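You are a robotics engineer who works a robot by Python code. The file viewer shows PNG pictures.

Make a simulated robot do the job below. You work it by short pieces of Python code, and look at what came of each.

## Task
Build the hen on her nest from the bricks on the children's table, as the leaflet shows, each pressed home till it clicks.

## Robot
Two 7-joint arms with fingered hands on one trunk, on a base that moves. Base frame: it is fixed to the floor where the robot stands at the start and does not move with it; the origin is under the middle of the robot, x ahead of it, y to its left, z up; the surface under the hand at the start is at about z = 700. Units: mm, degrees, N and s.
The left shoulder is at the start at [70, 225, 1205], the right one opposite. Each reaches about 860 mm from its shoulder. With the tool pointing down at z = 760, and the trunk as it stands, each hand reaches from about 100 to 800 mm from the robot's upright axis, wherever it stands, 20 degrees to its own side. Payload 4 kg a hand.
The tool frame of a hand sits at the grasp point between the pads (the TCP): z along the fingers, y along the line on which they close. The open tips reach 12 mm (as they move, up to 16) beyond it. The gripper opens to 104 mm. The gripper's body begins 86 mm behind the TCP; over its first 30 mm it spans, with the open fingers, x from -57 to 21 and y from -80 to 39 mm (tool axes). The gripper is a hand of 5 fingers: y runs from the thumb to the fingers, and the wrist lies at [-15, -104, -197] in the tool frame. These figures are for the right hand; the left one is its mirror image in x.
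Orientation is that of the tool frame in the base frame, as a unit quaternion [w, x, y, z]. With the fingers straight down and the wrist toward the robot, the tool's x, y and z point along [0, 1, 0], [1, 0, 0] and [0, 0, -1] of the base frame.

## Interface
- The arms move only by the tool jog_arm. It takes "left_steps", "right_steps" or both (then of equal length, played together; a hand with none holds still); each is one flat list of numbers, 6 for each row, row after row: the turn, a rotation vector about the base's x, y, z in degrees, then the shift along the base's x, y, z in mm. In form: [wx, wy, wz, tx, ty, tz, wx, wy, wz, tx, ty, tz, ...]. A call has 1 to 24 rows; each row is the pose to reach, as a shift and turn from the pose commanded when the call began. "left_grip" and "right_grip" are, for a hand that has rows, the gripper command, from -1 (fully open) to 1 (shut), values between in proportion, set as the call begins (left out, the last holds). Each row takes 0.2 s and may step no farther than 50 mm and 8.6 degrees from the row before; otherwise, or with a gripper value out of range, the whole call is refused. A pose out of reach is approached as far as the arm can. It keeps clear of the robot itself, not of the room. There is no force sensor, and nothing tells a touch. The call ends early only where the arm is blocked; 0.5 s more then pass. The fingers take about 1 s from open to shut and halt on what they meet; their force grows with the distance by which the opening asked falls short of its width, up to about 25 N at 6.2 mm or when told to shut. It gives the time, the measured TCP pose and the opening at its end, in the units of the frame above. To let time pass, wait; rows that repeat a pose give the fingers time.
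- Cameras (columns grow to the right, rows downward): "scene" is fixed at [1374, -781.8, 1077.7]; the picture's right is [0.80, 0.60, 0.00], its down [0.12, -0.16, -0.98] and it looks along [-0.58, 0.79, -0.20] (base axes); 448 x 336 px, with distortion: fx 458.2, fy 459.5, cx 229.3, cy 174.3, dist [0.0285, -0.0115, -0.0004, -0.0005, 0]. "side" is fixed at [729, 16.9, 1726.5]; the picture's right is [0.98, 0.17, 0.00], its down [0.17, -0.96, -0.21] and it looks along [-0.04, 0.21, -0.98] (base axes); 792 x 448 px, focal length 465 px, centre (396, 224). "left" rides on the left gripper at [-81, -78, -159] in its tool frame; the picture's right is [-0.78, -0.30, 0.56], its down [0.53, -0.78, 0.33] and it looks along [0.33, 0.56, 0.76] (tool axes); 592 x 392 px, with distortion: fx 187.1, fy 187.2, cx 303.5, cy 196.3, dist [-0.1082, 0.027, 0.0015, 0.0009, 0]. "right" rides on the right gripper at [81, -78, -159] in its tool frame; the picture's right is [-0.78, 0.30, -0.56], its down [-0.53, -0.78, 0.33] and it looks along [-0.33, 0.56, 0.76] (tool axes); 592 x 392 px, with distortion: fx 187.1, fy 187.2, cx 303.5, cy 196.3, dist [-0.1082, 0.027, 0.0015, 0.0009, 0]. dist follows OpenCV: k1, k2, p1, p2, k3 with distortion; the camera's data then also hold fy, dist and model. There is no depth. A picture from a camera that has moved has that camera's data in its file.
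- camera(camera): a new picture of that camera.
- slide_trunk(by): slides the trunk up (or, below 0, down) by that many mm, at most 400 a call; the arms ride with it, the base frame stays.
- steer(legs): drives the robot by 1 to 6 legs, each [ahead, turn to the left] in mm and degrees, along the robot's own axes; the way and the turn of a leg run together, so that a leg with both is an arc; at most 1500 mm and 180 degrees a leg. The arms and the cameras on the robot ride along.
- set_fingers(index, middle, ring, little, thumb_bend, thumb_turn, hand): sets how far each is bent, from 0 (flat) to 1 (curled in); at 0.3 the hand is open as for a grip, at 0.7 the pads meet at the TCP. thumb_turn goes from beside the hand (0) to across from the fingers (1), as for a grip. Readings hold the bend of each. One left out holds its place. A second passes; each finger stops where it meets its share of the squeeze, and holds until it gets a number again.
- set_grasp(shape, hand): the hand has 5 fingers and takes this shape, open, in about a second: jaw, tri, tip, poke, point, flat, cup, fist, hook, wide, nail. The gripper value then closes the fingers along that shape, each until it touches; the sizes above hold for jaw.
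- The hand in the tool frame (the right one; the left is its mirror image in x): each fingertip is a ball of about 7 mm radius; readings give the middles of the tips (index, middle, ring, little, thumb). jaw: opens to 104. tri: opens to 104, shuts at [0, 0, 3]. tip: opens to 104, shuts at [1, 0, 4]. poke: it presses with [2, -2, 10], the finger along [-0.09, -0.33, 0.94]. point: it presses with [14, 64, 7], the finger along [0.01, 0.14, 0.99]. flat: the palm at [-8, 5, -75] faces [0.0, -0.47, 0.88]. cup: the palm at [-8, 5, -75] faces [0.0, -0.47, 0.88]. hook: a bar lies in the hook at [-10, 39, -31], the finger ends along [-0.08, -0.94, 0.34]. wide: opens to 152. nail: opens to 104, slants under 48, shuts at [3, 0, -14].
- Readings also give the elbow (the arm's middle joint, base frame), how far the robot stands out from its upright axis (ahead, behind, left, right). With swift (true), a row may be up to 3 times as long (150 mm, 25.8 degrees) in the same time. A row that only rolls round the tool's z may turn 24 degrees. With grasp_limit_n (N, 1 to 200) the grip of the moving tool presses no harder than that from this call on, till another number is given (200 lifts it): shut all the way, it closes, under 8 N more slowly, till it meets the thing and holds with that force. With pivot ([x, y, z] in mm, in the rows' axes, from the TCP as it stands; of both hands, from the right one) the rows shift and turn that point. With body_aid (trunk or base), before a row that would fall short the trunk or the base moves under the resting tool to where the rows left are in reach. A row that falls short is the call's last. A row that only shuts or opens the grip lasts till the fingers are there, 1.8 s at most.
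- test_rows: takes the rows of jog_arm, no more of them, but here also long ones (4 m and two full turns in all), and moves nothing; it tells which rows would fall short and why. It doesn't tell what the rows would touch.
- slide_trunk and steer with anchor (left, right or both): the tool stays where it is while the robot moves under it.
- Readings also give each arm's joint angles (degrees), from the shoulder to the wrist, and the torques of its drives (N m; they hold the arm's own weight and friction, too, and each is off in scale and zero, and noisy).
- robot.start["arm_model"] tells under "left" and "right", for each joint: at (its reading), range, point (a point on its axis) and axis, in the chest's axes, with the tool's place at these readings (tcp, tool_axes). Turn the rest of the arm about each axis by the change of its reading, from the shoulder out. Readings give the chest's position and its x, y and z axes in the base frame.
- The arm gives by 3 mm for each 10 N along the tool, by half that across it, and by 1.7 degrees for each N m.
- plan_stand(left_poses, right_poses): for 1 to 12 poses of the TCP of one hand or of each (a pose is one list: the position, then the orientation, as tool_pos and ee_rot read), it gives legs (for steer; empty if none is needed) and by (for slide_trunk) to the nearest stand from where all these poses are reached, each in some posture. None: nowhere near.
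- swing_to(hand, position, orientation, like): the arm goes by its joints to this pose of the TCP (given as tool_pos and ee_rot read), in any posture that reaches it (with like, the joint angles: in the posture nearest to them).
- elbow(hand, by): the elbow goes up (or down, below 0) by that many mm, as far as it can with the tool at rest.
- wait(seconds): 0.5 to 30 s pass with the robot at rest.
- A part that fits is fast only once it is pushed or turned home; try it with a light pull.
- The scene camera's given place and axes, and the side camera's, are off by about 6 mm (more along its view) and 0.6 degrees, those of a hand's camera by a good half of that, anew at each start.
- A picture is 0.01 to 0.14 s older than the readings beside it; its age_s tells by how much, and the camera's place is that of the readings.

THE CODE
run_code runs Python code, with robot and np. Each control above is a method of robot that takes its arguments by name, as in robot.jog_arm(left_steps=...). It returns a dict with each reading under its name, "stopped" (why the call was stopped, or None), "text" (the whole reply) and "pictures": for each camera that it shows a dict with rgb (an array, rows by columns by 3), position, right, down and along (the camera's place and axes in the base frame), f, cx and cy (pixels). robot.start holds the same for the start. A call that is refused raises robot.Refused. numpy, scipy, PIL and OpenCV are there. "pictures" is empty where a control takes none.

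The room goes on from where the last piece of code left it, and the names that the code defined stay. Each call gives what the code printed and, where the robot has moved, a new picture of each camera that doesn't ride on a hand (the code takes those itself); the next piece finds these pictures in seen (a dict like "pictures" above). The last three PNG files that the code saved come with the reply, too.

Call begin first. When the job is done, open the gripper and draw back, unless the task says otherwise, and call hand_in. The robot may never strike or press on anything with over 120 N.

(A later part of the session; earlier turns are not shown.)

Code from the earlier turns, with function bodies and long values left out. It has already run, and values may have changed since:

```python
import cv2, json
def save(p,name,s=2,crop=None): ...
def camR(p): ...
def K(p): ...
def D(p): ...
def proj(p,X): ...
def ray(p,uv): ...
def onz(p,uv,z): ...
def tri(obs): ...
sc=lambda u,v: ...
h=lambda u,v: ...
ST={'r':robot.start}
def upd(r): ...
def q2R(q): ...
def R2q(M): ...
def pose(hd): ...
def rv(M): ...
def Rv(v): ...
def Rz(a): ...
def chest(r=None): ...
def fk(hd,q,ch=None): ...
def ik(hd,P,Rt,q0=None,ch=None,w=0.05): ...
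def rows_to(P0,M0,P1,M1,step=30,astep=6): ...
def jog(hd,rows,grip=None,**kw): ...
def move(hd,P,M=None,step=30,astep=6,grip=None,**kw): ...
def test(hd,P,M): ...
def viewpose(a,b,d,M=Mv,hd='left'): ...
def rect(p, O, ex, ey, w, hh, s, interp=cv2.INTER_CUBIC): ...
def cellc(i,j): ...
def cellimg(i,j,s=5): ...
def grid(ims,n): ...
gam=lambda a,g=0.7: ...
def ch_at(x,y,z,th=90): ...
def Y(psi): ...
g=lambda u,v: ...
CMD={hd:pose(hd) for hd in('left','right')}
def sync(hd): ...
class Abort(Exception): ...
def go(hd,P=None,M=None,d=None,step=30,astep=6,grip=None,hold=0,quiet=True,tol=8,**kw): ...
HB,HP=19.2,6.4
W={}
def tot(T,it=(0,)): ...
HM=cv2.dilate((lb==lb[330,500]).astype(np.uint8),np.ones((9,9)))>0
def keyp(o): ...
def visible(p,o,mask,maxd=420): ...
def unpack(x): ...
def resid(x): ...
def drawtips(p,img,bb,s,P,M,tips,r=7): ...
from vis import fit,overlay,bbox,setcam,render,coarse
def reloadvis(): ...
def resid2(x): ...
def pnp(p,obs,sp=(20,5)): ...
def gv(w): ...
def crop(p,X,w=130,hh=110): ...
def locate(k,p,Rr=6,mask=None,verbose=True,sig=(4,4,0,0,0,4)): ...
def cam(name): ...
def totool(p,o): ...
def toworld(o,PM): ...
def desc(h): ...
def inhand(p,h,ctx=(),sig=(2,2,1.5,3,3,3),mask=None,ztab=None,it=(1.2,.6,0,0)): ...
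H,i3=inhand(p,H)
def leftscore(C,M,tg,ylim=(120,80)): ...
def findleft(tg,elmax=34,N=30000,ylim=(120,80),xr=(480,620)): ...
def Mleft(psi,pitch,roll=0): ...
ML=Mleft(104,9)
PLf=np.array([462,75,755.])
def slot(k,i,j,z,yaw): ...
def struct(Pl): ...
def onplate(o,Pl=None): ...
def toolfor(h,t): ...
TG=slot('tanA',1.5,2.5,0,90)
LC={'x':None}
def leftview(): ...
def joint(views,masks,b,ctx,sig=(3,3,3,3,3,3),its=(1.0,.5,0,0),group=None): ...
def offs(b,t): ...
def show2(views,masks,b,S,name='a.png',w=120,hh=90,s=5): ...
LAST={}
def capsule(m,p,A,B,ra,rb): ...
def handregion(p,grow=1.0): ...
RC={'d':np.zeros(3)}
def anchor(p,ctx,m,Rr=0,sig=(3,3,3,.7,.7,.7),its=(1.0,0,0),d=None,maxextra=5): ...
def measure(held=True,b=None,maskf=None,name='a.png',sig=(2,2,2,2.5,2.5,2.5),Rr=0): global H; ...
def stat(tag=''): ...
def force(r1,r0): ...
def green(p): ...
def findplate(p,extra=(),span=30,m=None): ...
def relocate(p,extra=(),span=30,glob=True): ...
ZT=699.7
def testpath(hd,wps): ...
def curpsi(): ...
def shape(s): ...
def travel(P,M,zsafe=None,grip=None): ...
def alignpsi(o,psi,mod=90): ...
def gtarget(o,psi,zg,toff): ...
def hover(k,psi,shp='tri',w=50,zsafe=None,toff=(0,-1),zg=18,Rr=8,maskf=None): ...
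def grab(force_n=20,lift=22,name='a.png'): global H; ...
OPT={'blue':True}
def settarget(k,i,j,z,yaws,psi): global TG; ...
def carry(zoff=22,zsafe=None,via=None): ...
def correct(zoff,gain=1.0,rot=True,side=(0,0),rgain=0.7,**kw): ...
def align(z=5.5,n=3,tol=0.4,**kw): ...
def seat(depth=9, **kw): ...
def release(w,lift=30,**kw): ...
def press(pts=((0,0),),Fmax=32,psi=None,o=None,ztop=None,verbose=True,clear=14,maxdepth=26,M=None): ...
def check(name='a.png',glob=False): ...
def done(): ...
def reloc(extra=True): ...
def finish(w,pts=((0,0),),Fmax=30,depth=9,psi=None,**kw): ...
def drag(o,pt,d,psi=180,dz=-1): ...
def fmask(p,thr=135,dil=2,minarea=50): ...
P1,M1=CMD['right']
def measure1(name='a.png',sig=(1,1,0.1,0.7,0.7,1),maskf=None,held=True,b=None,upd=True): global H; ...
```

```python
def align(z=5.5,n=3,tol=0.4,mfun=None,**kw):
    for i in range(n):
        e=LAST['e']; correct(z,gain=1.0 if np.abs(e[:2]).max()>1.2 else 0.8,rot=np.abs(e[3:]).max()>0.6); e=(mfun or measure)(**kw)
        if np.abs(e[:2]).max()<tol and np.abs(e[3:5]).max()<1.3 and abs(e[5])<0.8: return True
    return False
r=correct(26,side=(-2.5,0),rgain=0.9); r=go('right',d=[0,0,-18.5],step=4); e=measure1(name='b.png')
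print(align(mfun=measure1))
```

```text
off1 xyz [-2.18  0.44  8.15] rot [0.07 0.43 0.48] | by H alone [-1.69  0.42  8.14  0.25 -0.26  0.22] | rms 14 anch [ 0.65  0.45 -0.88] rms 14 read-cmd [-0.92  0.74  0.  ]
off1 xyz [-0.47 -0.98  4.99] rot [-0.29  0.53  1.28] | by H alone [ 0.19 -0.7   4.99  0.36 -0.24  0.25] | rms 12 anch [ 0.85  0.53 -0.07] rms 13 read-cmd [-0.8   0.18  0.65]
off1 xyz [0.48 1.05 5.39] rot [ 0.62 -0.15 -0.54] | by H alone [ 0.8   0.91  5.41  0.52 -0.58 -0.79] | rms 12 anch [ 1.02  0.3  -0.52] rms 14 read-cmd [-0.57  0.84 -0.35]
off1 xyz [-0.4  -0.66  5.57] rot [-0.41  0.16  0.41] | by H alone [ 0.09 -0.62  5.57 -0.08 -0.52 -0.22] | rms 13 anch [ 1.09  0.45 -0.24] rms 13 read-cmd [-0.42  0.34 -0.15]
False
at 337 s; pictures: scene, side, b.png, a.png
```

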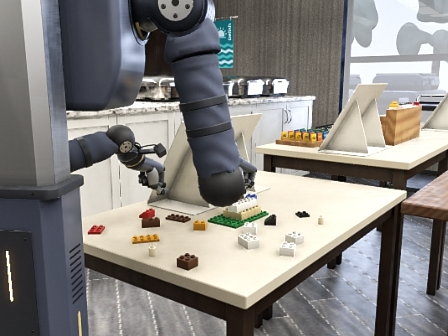

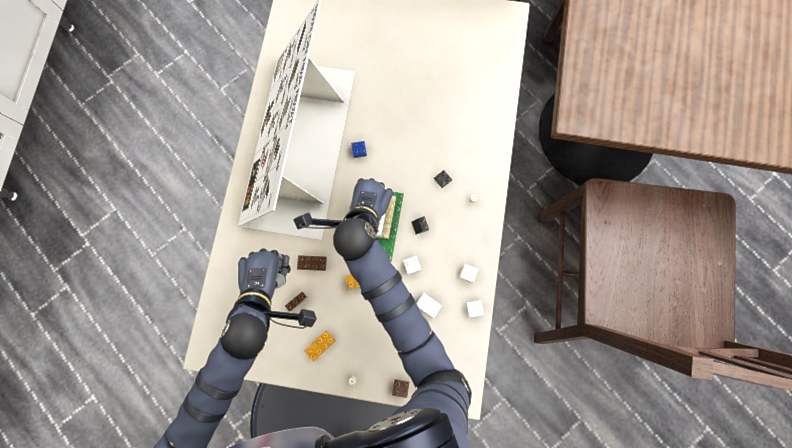

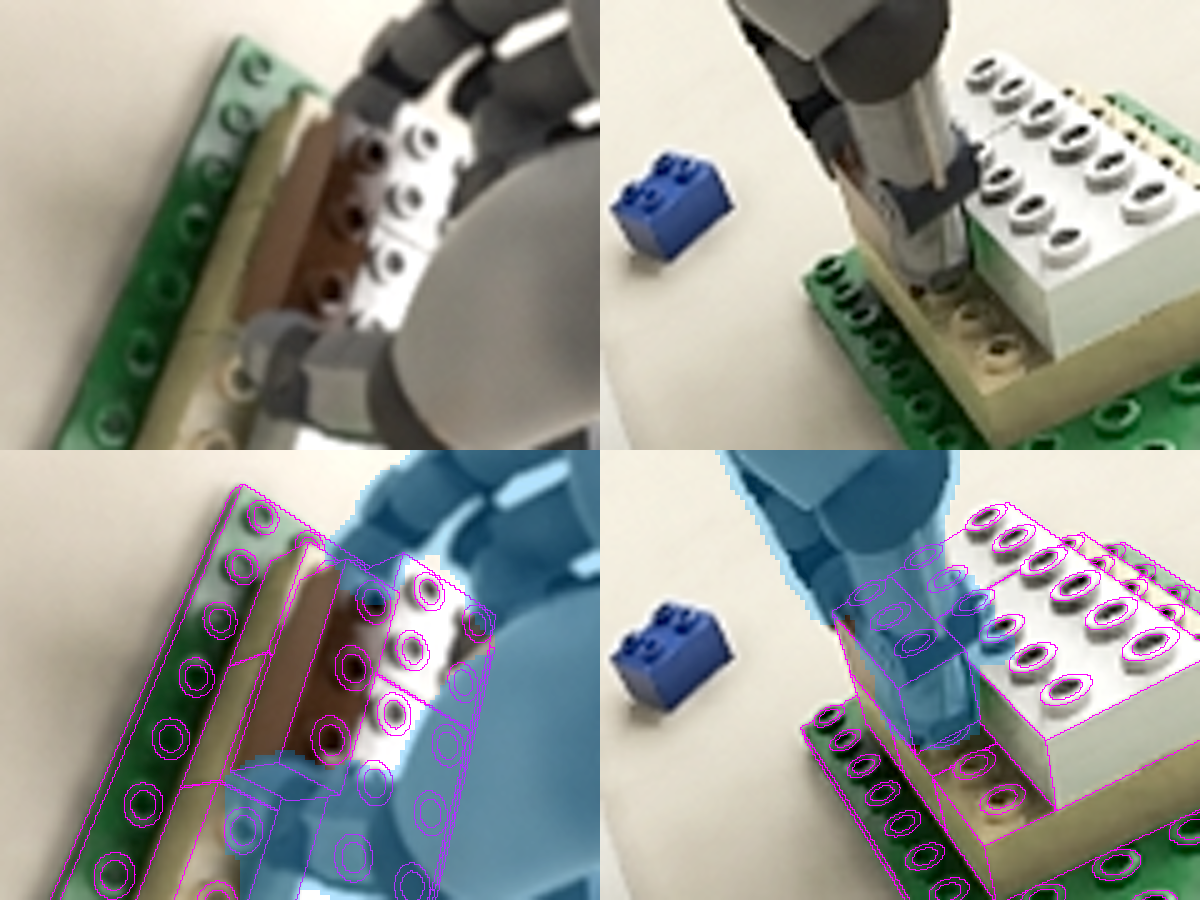

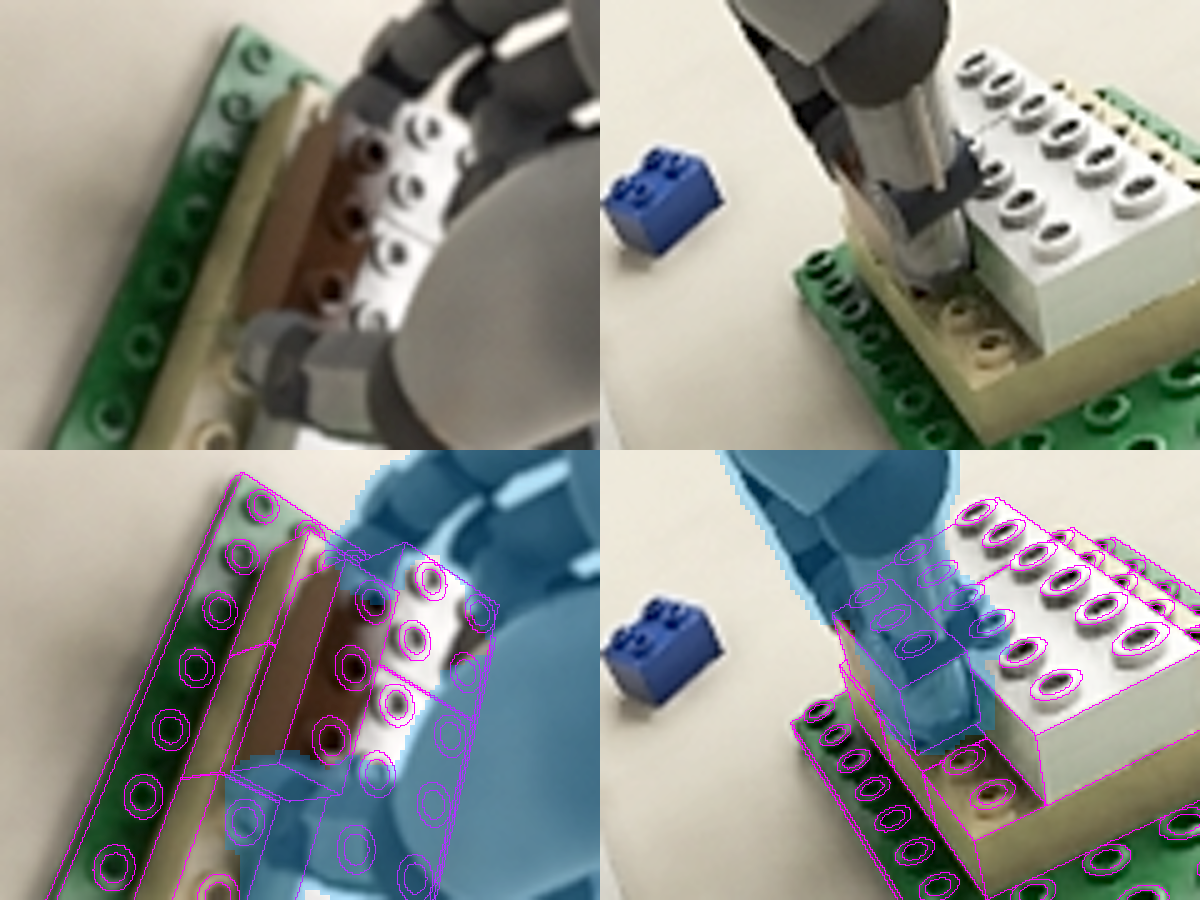

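```python
r=go('right',d=[0.1,0.55,-1]); e=measure1(name=None)
def seat(depth=9,mfun=None,**kw):
    r0=ST['r']; z=LAST['e'][2]
    go('right',d=[0,0,-(z-2)],step=1.5,tol=25); r=go('right',d=[0,0,-(2+depth)],step=2,tol=25); print('seat F',force(r,r0),'err',pose('right')[0]-CMD['right'][0])
    up=max(0,pose('right')[0][2]-CMD['right'][0][2]-1.5)
    r=go('right',d=[0,0,up],step=2.5,tol=25); return (mfun or measure)(**kw)
if abs(e[1])<0.5: e=seat(6,mfun=measure1,sig=(1,1,1,1,1,1))
```

```text
off1 xyz [-0.37 -0.64  4.47] rot [-0.73  0.33  0.9 ] | by H alone [ 0.34 -0.34  4.47 -0.07 -0.53 -0.23] | rms 13 anch [0.8  0.75 0.33] rms 14 read-cmd [-0.92  0.19  0.95]
at 337 s; pictures: scene, side
```

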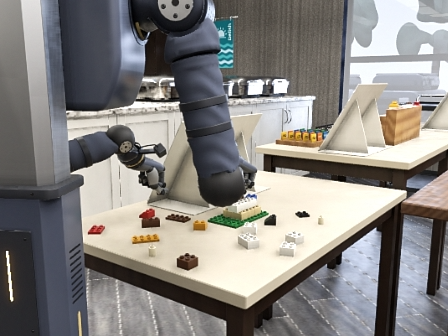

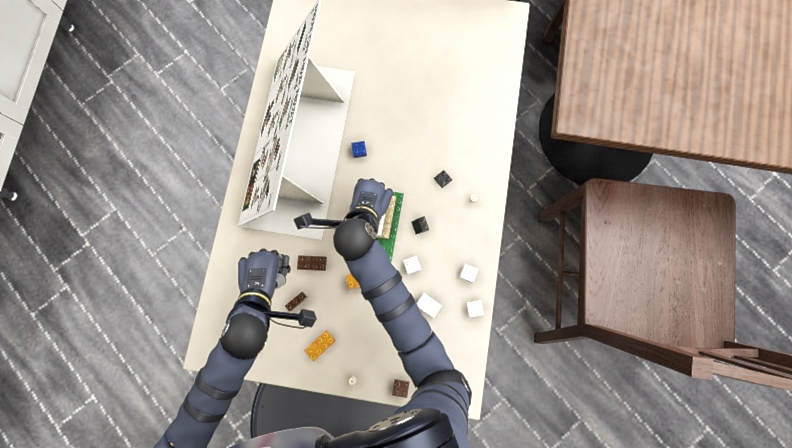

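```python
r=go('right',d=[0,0.2,0]); e=seat(6,mfun=measure1,sig=(1,1,1,1,1,1))
```

```text
seat F [ 1.26 -2.18  8.64] err [-1.12  0.09  4.02]
off1 xyz [ 0.61  0.98 -2.03] rot [ 0.37 -0.23  0.41] | by H alone [ 0.34  0.66 -1.73  0.05 -0.46 -0.32] | rms 9 anch [ 0.79 -0.26 -0.43] rms 13 read-cmd [-1.12 -0.01  1.8 ]
at 340 s; pictures: scene, side, a.png
```

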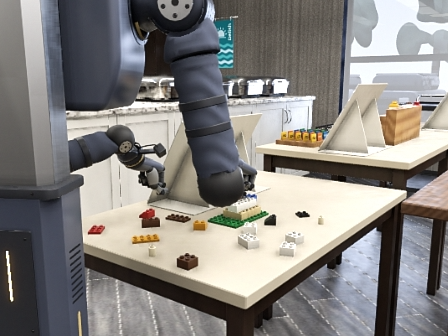

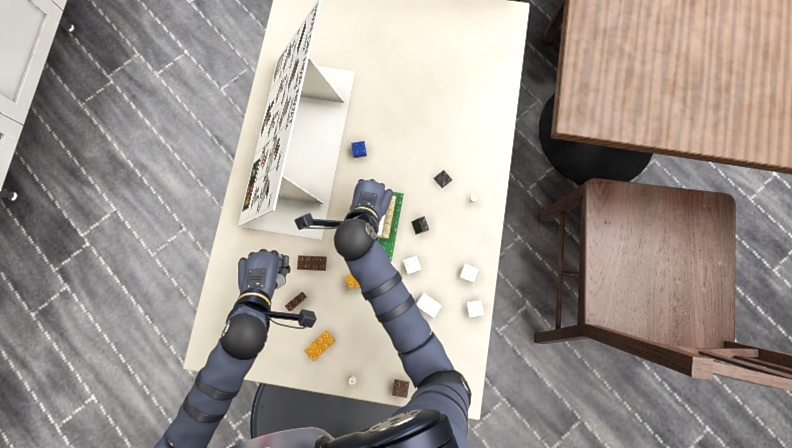

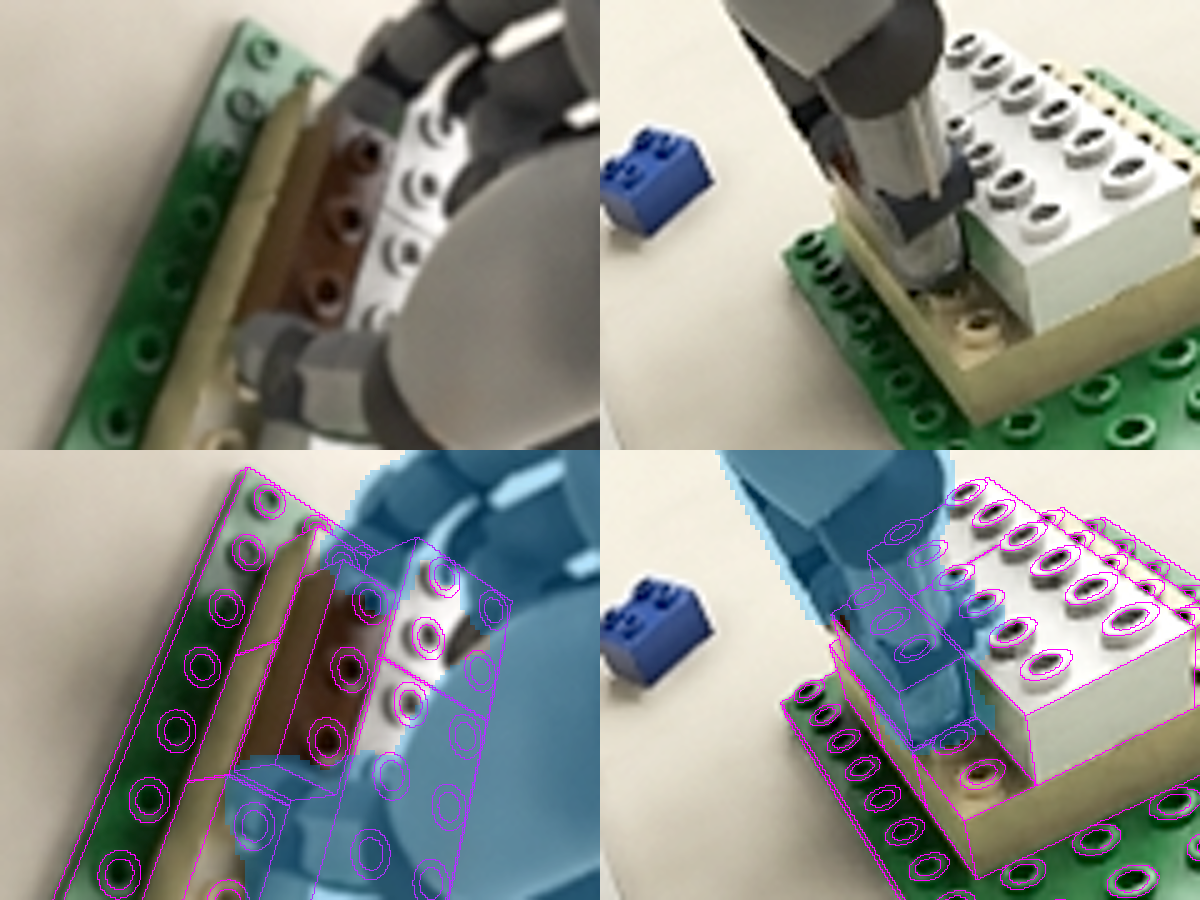

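```python
LAST['b']=onplate(TG).at(P=onplate(TG).P+[0,0,.5]); e=release(58)
```

```text
off xyz [ 0.19  0.2  -0.36] rot [ 0.01 -0.84 -0.22] | views [ 0.27  0.34 -0.53] [ 0.06  0.01 -0.29] rms 11 12 | anch [1.21 0.4  0.12] [-0.09 -0.13  0.03] rms 14 17 | t 15
at 344 s; pictures: scene, side, a.png
```

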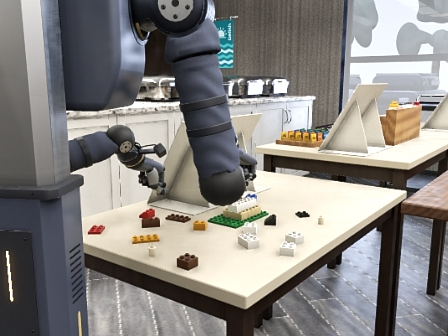

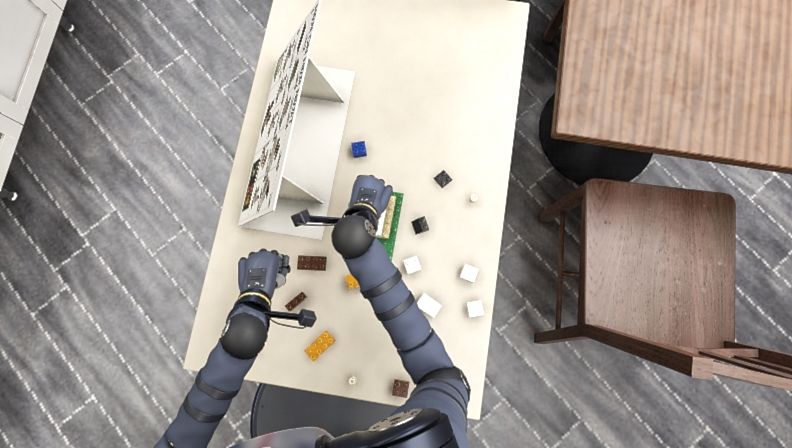

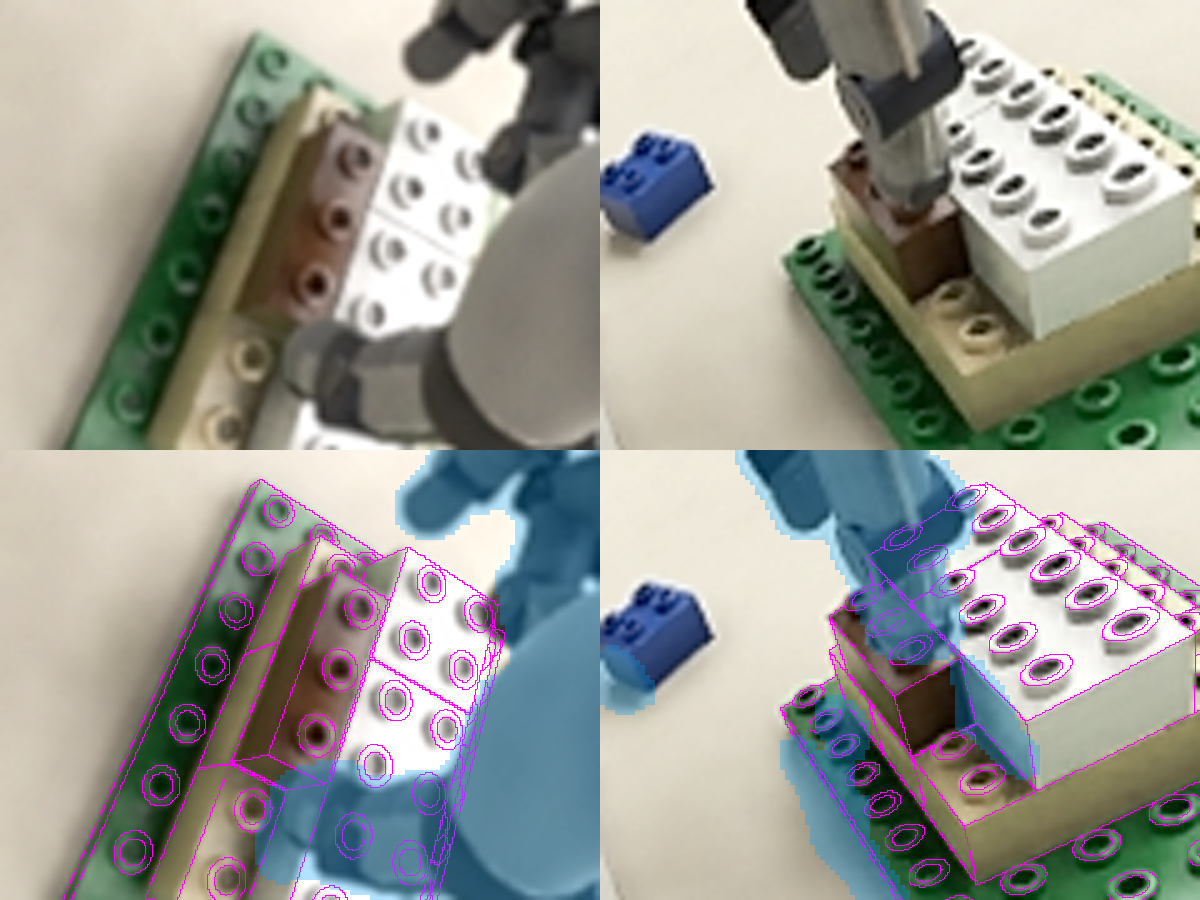

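```python
press([(0,0)],Fmax=20,ztop=HB+3); reloc(); LC['x']=None; e=measure(held=False,b=onplate(TG),name='b.png'); done()
def leftaway(P=(270,-10,830)): go('left',[CMD['left'][0][0]-20,CMD['left'][0][1]-20,CMD['left'][0][2]+40]); go('left',P,ML); LC['x']=None
def leftback(P=None,M=None):
    P=PLf if P is None else P; M=ML if M is None else M
    go('left',P+[-20,-20,40],M); go('left',P,M); LC['x']=None
leftaway()
print(testpath('right',[([640,100,800],Y(170)),(W['b13b'].P+[0,0,90],Y(229.6)),(W['b13b'].P+[0,0,18],Y(229.6))]))
travel([640,100,800],Y(170)); hover('b13b',229.6,shp='tip',w=64,toff=(2.0,-1),zg=18.5)
```

```text
press (0, 0) free tip [1.4 0.  3.1] | dz -4 tip [-1.3 -0.5  1.8] F 8 ; dz -10 tip [-2.6 -0.2  1.7] F 20 | after [2.9, 0.0, 3.2]
plate plate P=[643.05 213.98 699.81] yaw=-89.92 tilt=[0. 0.] moved [ 0.06 -0.49  0.42] coarse err [1.06 0.51 0.42 0.   0.   0.22] rms 11.9
off xyz [ 0.19 -0.    0.01] rot [-0.09 -0.81 -0.2 ] | views [ 0.32  0.19 -0.78] [ 0.02 -0.41  0.3 ] rms 10 16 | anch [-0.14 -0.    0.17] [ 1.56 -4.67  0.26] rms 9 19 | t 26
['tanA', 'tanB', 'tanC', 'w22a', 'w24', 'b13a']
['every row is in reach']
locate b13b P=[504.48  11.86 699.7 ] yaw=49.93 tilt=[0. 0.] moved [ 2.78 -0.05  0.  ] 0.21 rms 5.5
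locate b13b P=[505.64  11.93 699.7 ] yaw=49.91 tilt=[0. 0.] moved [1.16 0.07 0.  ] -0.02 rms 6.3
inhand P=[ 2.18 -0.94 40.58] yaw=-90.02 tilt(tool x,y)=[-0.1  -0.05] [16.0, 31.5, -46.0, 106.9, 66.2, -77.1, -64.6]
at 367 s; pictures: scene, side, b.png, a.png
```

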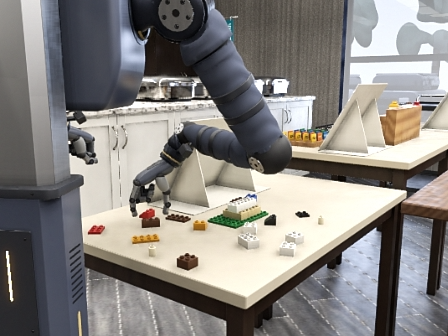

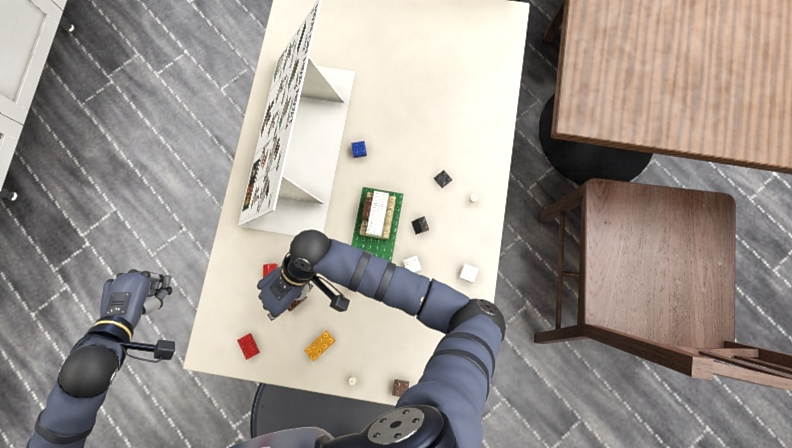

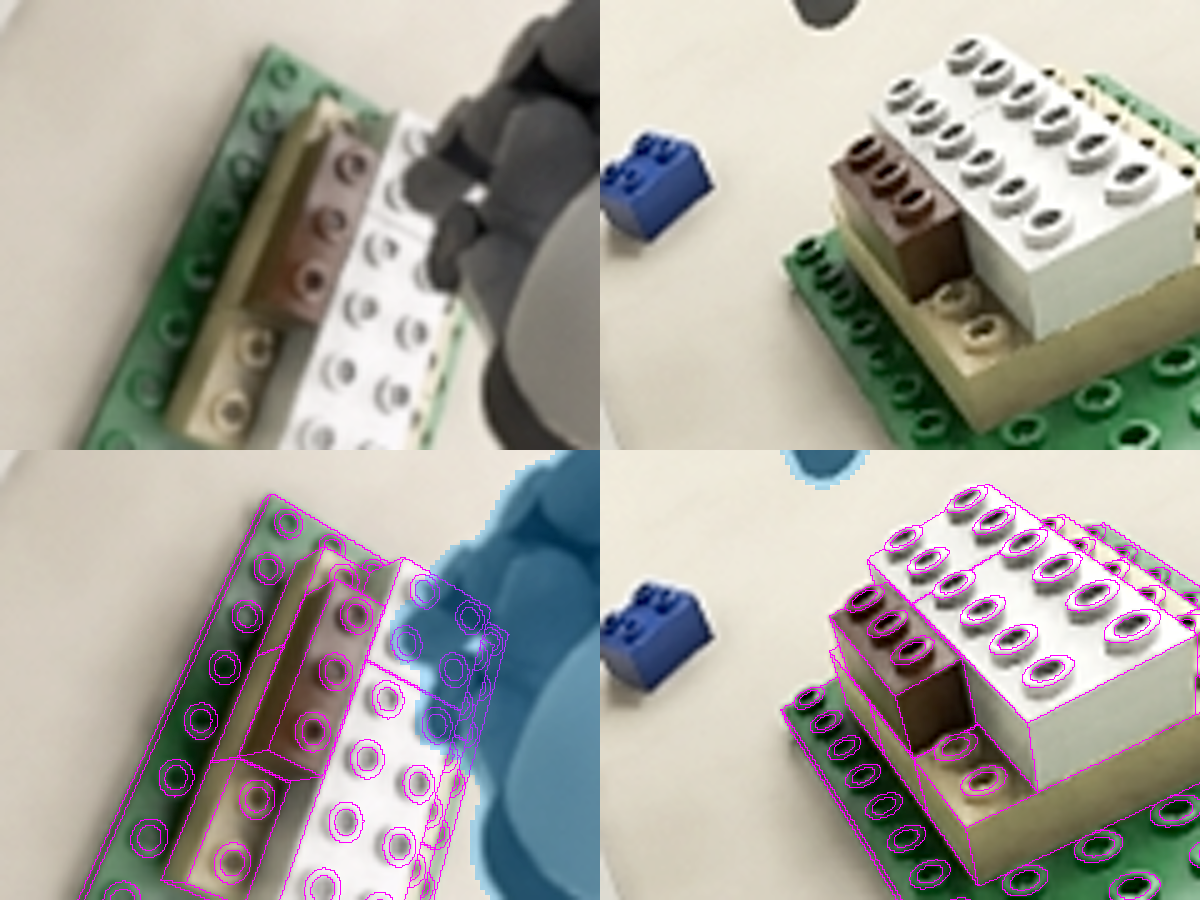

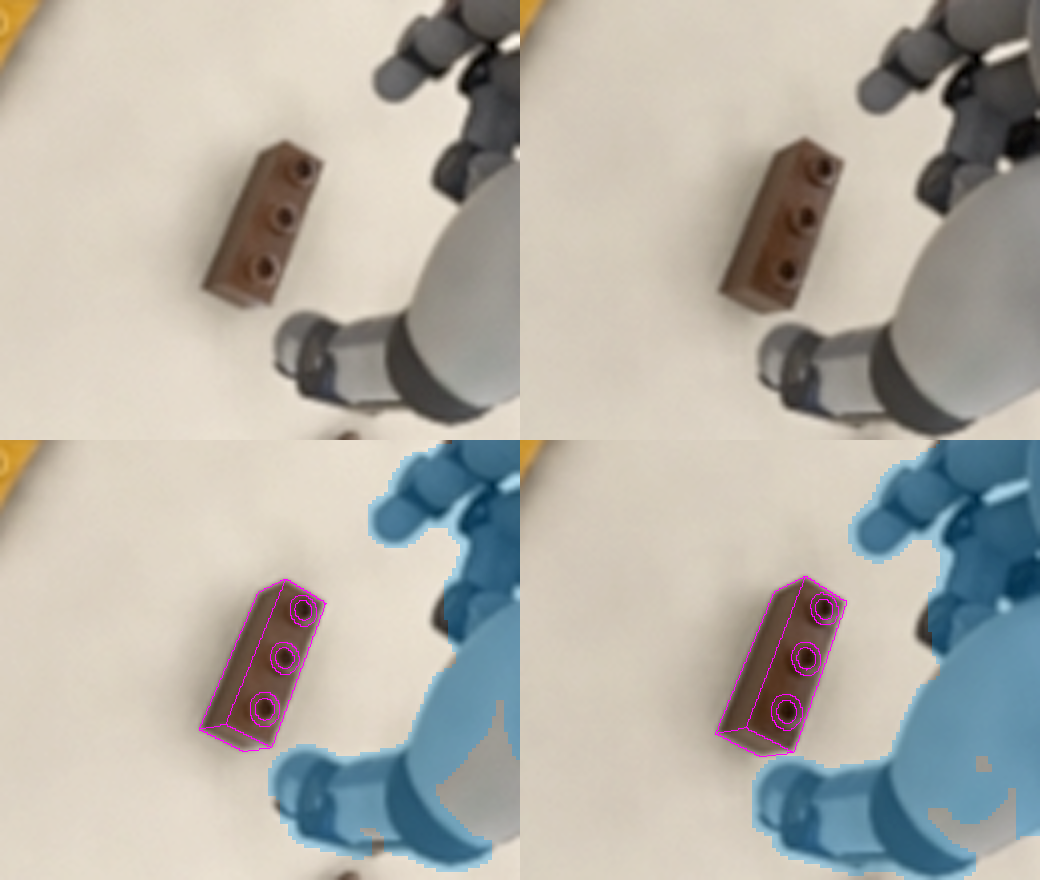

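```python
grab(force_n=15,name='b.png')
settarget('b13b',3,4,HB,[0,180],90)
travel([600,60,780],Y(200),780); travel([640,215,787],Y(170),787); leftback()
e=measure(name='c.png',sig=(2,2,2,3,3,3),Rr=3); e=measure(name=None,sig=(1,1,1,2,2,2))
carry(zoff=27); e=measure1()
```

```text
locate b13b P=[505.87  12.79 699.7 ] yaw=50.14 tilt=[0. 0.] moved [0.23 0.86 0.  ] 0.23 rms 5.4
before inhand P=[ 1.78 -1.39 18.73] yaw=-90.26 tilt(tool x,y)=[-0.13 -0.12]
w 40.3 [ 1.1 27.   4.1] [ -9.   -2.6 -58.7] [  0.5 -29.    3.2]
inhand P=[ 0.31  0.62 21.17] yaw=-91.32 tilt(tool x,y)=[ 0.8  -0.98] rms 4.5 sd [0.24 0.06 0.34 0.37 0.35 0.22]
target b13b P=[-24.   24.   25.6] yaw=0.00 tilt=[0. 0.] (np.float64(1.2308343958790835), 0)
off xyz [-28.02 -24.41  42.31] rot [ 0.72 -0.76 79.99] | views [-28.69 -23.49  40.22] [-27.13 -22.67  41.27] rms 6 18 | anch [ 1.38 -0.    0.09] [ 0.92 -4.25 -0.1 ] rms 8 18 | t 30
    inhand P=[ 1.12 -0.09 19.42] yaw=-89.99 tilt(tool x,y)=[0.44 0.43] read-cmd [0.4 0.  0.5] w 40.0
off xyz [-28.08 -24.5   42.29] rot [ 0.64 -0.27 80.26] | views [-28.22 -24.09  41.24] [-27.62 -23.52  41.73] rms 6 17 | anch [1.39 0.01 0.07] [ 0.   -0.01  0.05] rms 8 16 | t 13
    inhand P=[ 1.21 -0.05 19.46] yaw=-90.25 tilt(tool x,y)=[0.05 0.19] read-cmd [0.4 0.  0.5] w 40.0
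[-7.8, 22.7, -3.6, 117.4, -2.3, -78.6, 42.8] [889.2, -90.0, 897.7]
off1 xyz [-0.   -0.62 27.74] rot [-0.42 -1.75 -0.32] | by H alone [-0.01 -0.26 27.79 -0.07 -0.02  0.09] | rms 10 anch [1.26 0.47 0.65] rms 9 read-cmd [0.36 0.3  1.16]
at 383 s; pictures: scene, side, b.png, c.png, a.png
```

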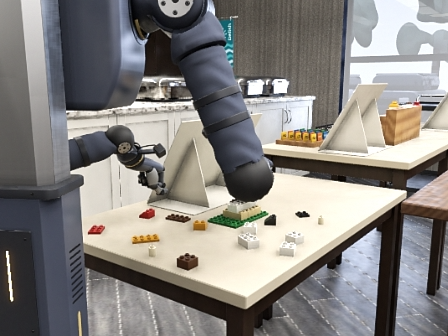

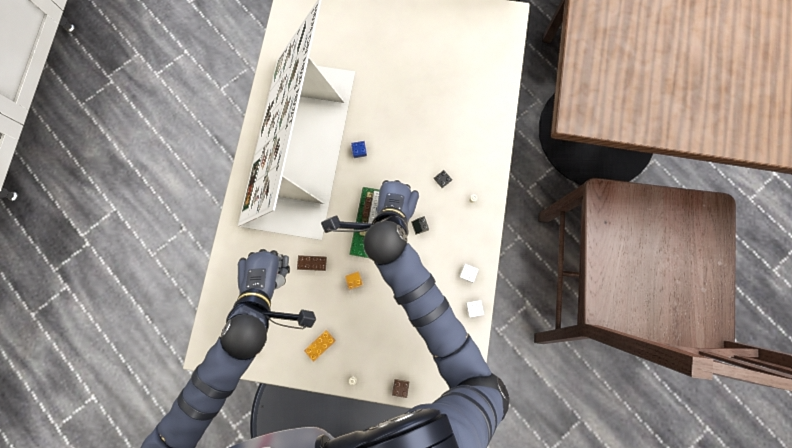

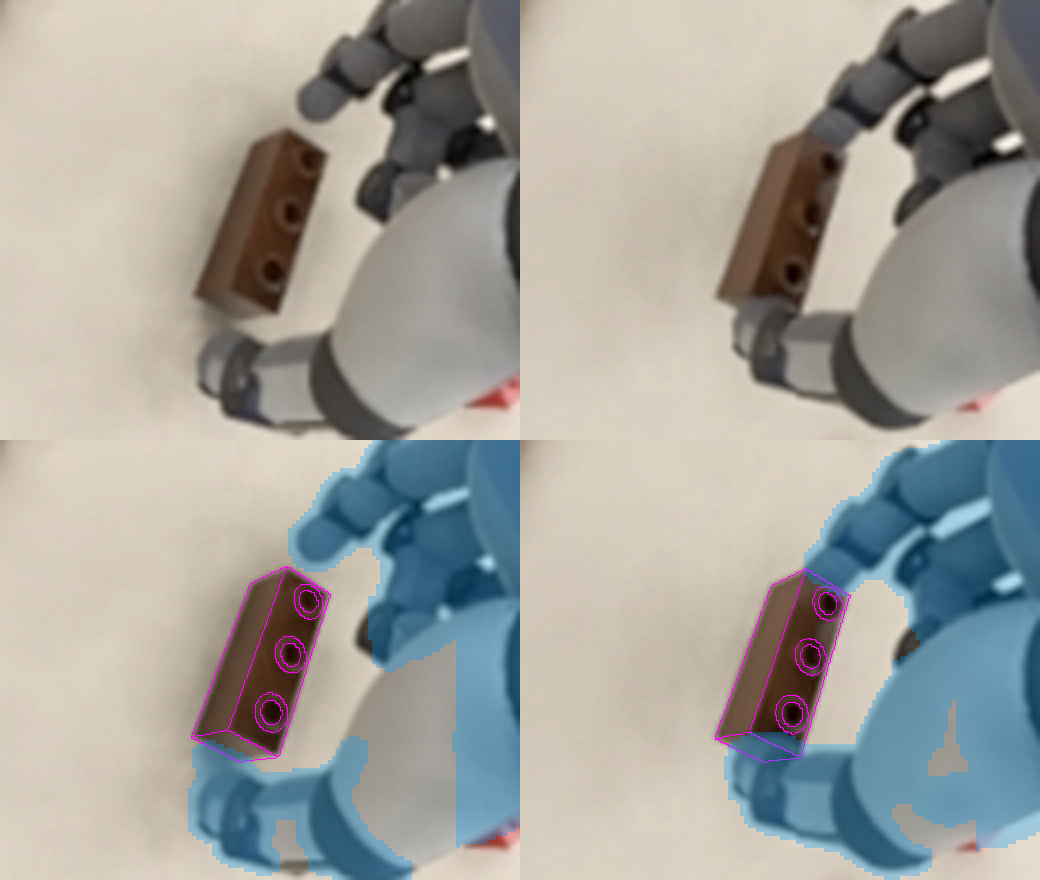

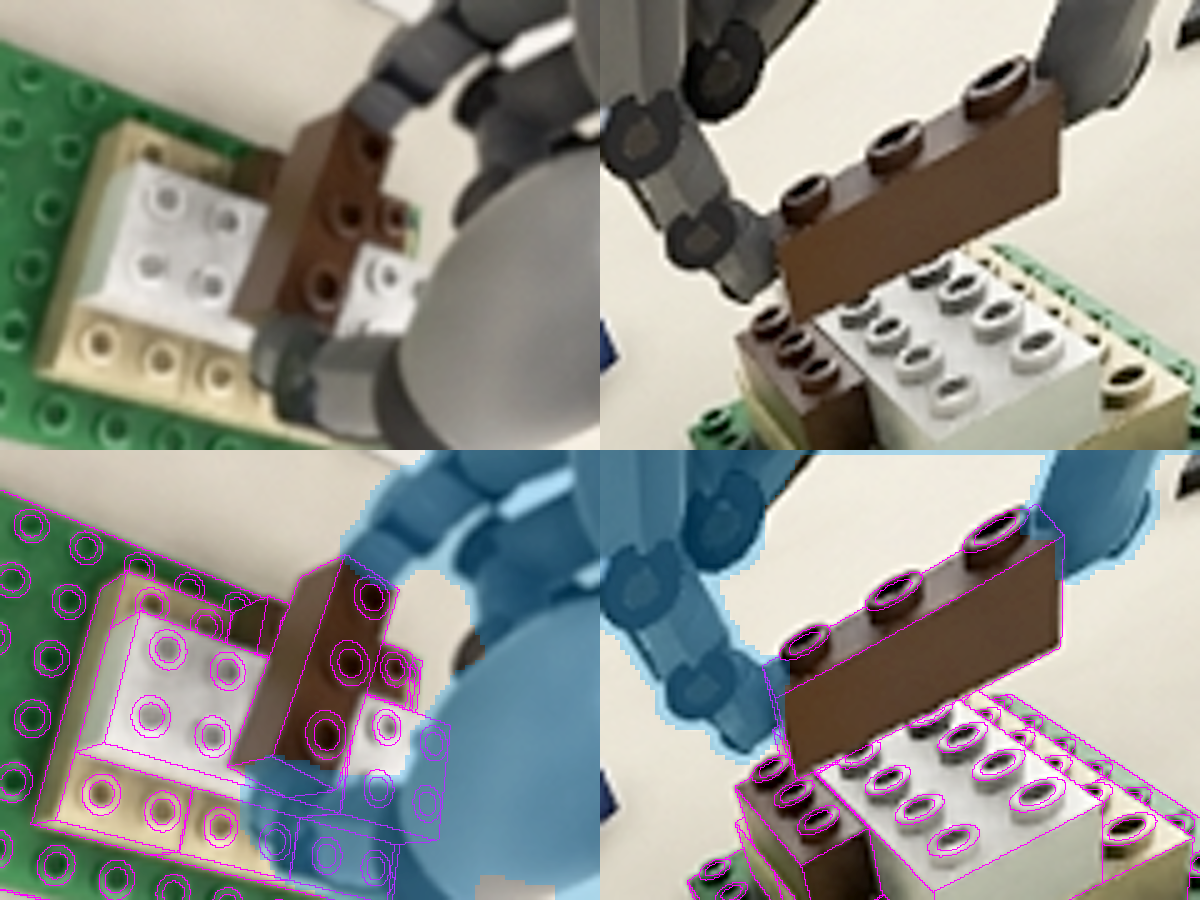

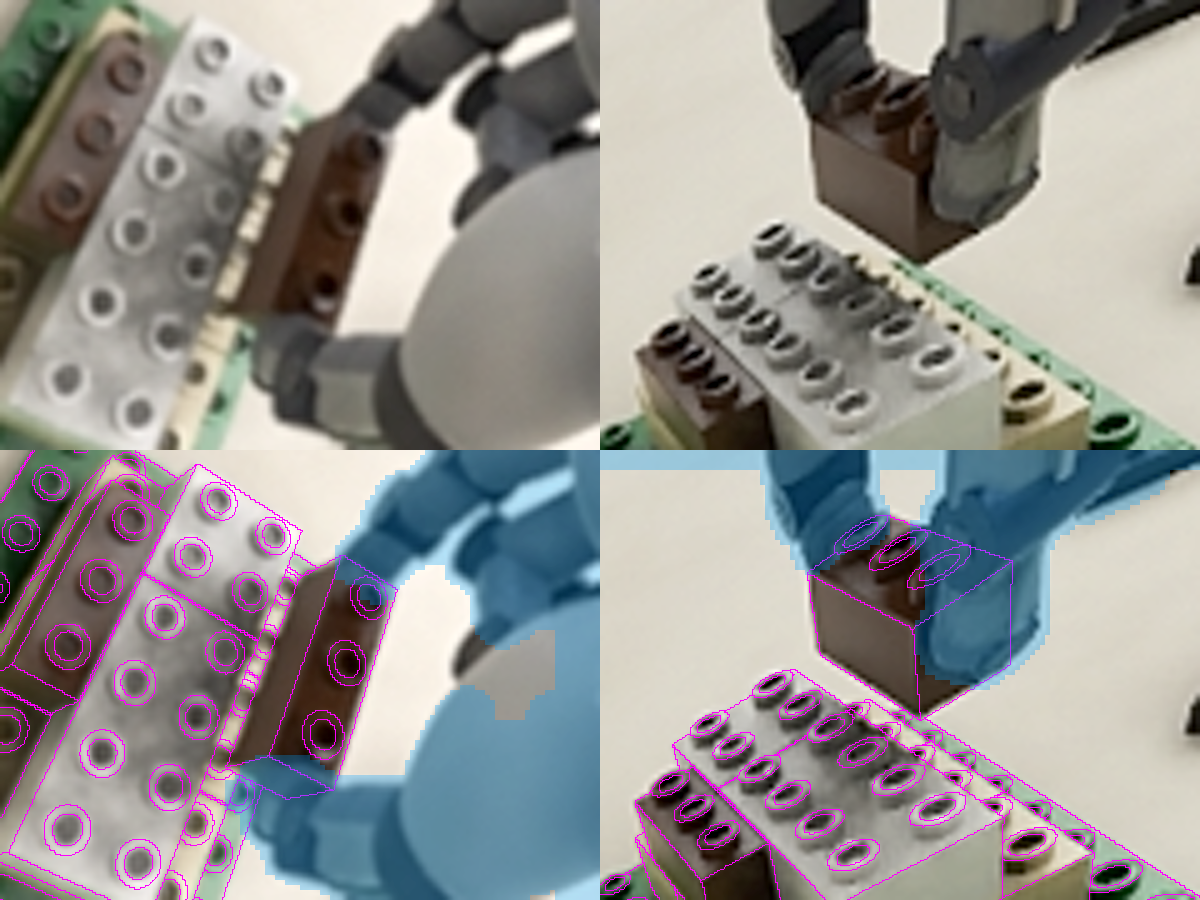

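```python
SG=(0.4,0.4,0.05,0.1,0.1,0.2)
r=go('right',d=[2.3,0.4,-2]); r=go('right',d=[0,0,-18.5],step=4); e=measure1(name=None,sig=SG)
r=correct(5.3,rot=False,gain=0.9); e=measure1(sig=SG)
```

```text
off1 xyz [2.24 0.56 8.21] rot [-0.03 -0.14  0.45] | by H alone [ 2.53  0.28  8.2   0.03 -0.14  0.06] | rms 9 anch [ 1.35  0.5  -0.2 ] rms 9 read-cmd [0.16 0.6  1.56]
off1 xyz [0.21 0.2  5.17] rot [-0.01 -0.07  0.41] | by H alone [ 0.43 -0.14  5.17  0.04 -0.07  0.08] | rms 8 anch [ 1.83  0.51 -0.64] rms 8 read-cmd [0.98 0.91 1.07]
at 386 s; pictures: scene, side, a.png
```

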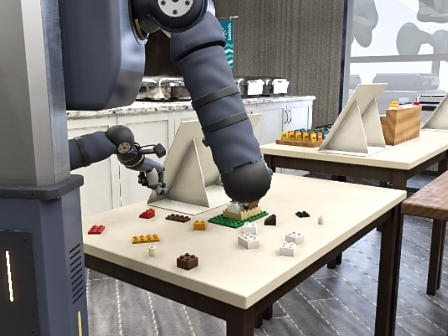

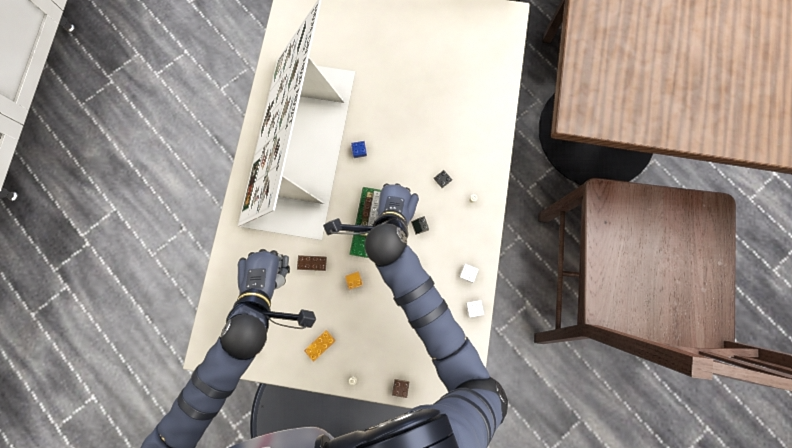

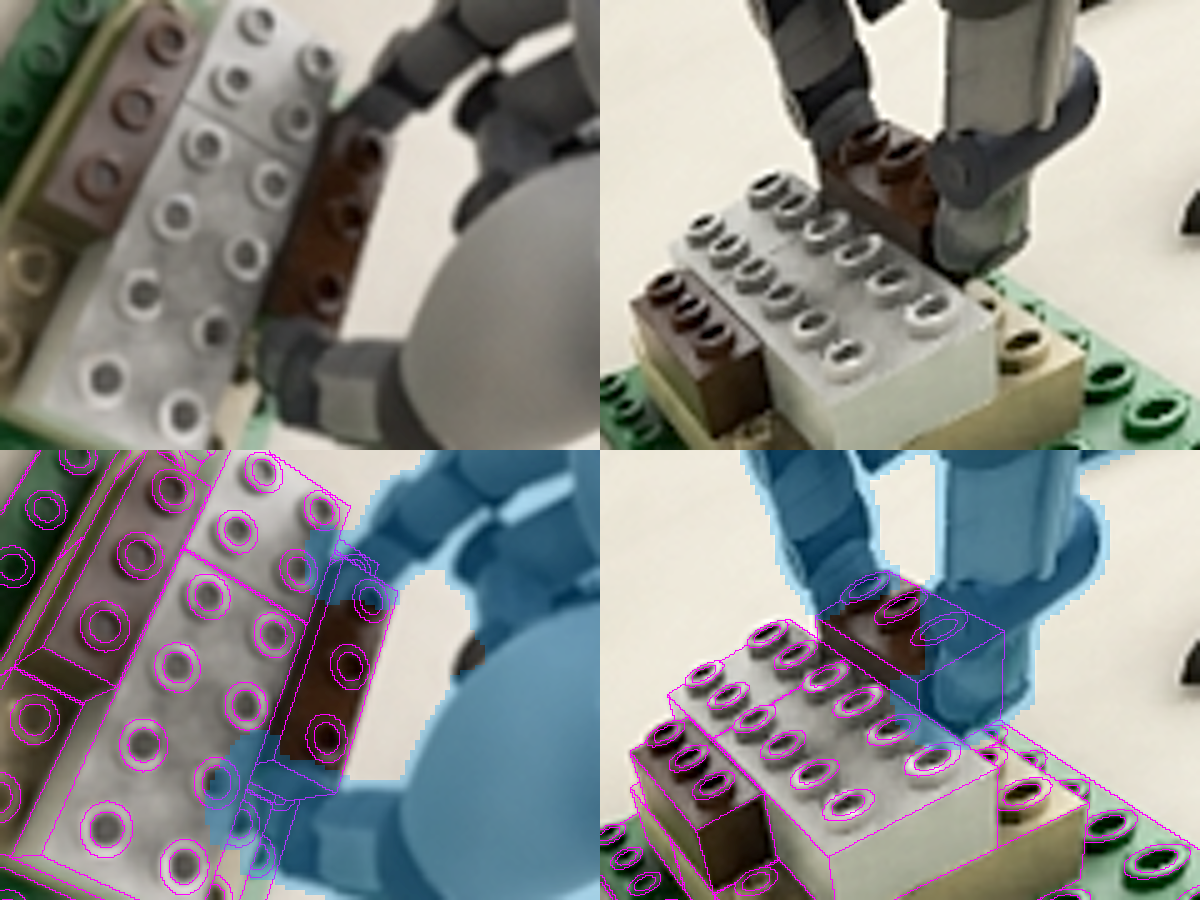

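```python
r=go('right',d=[-0.2,0,0]); e=seat(6,mfun=measure1,sig=(.7,.7,.3,.3,.3,.5),name='b.png')
assert e[2]<2.5
LAST['b']=onplate(TG).at(P=onplate(TG).P+[0,0,.5]); e=release(58,name=None)
assert np.abs(e[:2]).max()<1
press([(0,0)],Fmax=20,ztop=HB+3); reloc(); LC['x']=None; e=measure(held=False,b=onplate(TG))
```

```text
seat F [ 2.39 -2.57  9.54] err [-0.62  0.71  4.54]
off1 xyz [-0.14  0.41 -0.86] rot [0.07 0.15 0.62] | by H alone [-0.54 -0.02 -0.91  0.21  0.04  0.06] | rms 7 anch [ 1.06  0.33 -1.91] rms 9 read-cmd [-0.62  0.61  1.8 ]
off xyz [-0.38 -0.08 -0.24] rot [-0.15  0.61  0.23] | views [-0.52 -0.01  0.01] [-0.24 -0.14 -0.27] rms 12 20 | anch [ 1.32  0.11 -0.23] [ 0.06 -0.03 -0.01] rms 10 17 | t 15
press (0, 0) free tip [1.3 1.4 3.4] | dz -4 tip [0.2 0.1 1. ] F 10 ; dz -9 tip [-2.9 -1.7  1.4] F 16 ; dz -11 tip [-0.9  0.8  3.3] F 22 | after [2.3, 1.4, 2.8]
plate plate P=[644.2  214.4  698.98] yaw=-89.81 tilt=[0. 0.] moved [ 1.15  0.42 -0.83] coarse err [ 2.15  0.45 -0.83  0.    0.   -1.89] rms 9.2
off xyz [-0.01  0.1   0.01] rot [ 0.17 -0.34 -0.11] | views [0.03 0.24 0.32] [-0.07  0.1   0.  ] rms 9 21 | anch [-0.01  0.01 -0.1 ] [ 0.6  -3.67 -0.3 ] rms 9 18 | t 23
at 405 s; pictures: scene, side, b.png, a.png
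```

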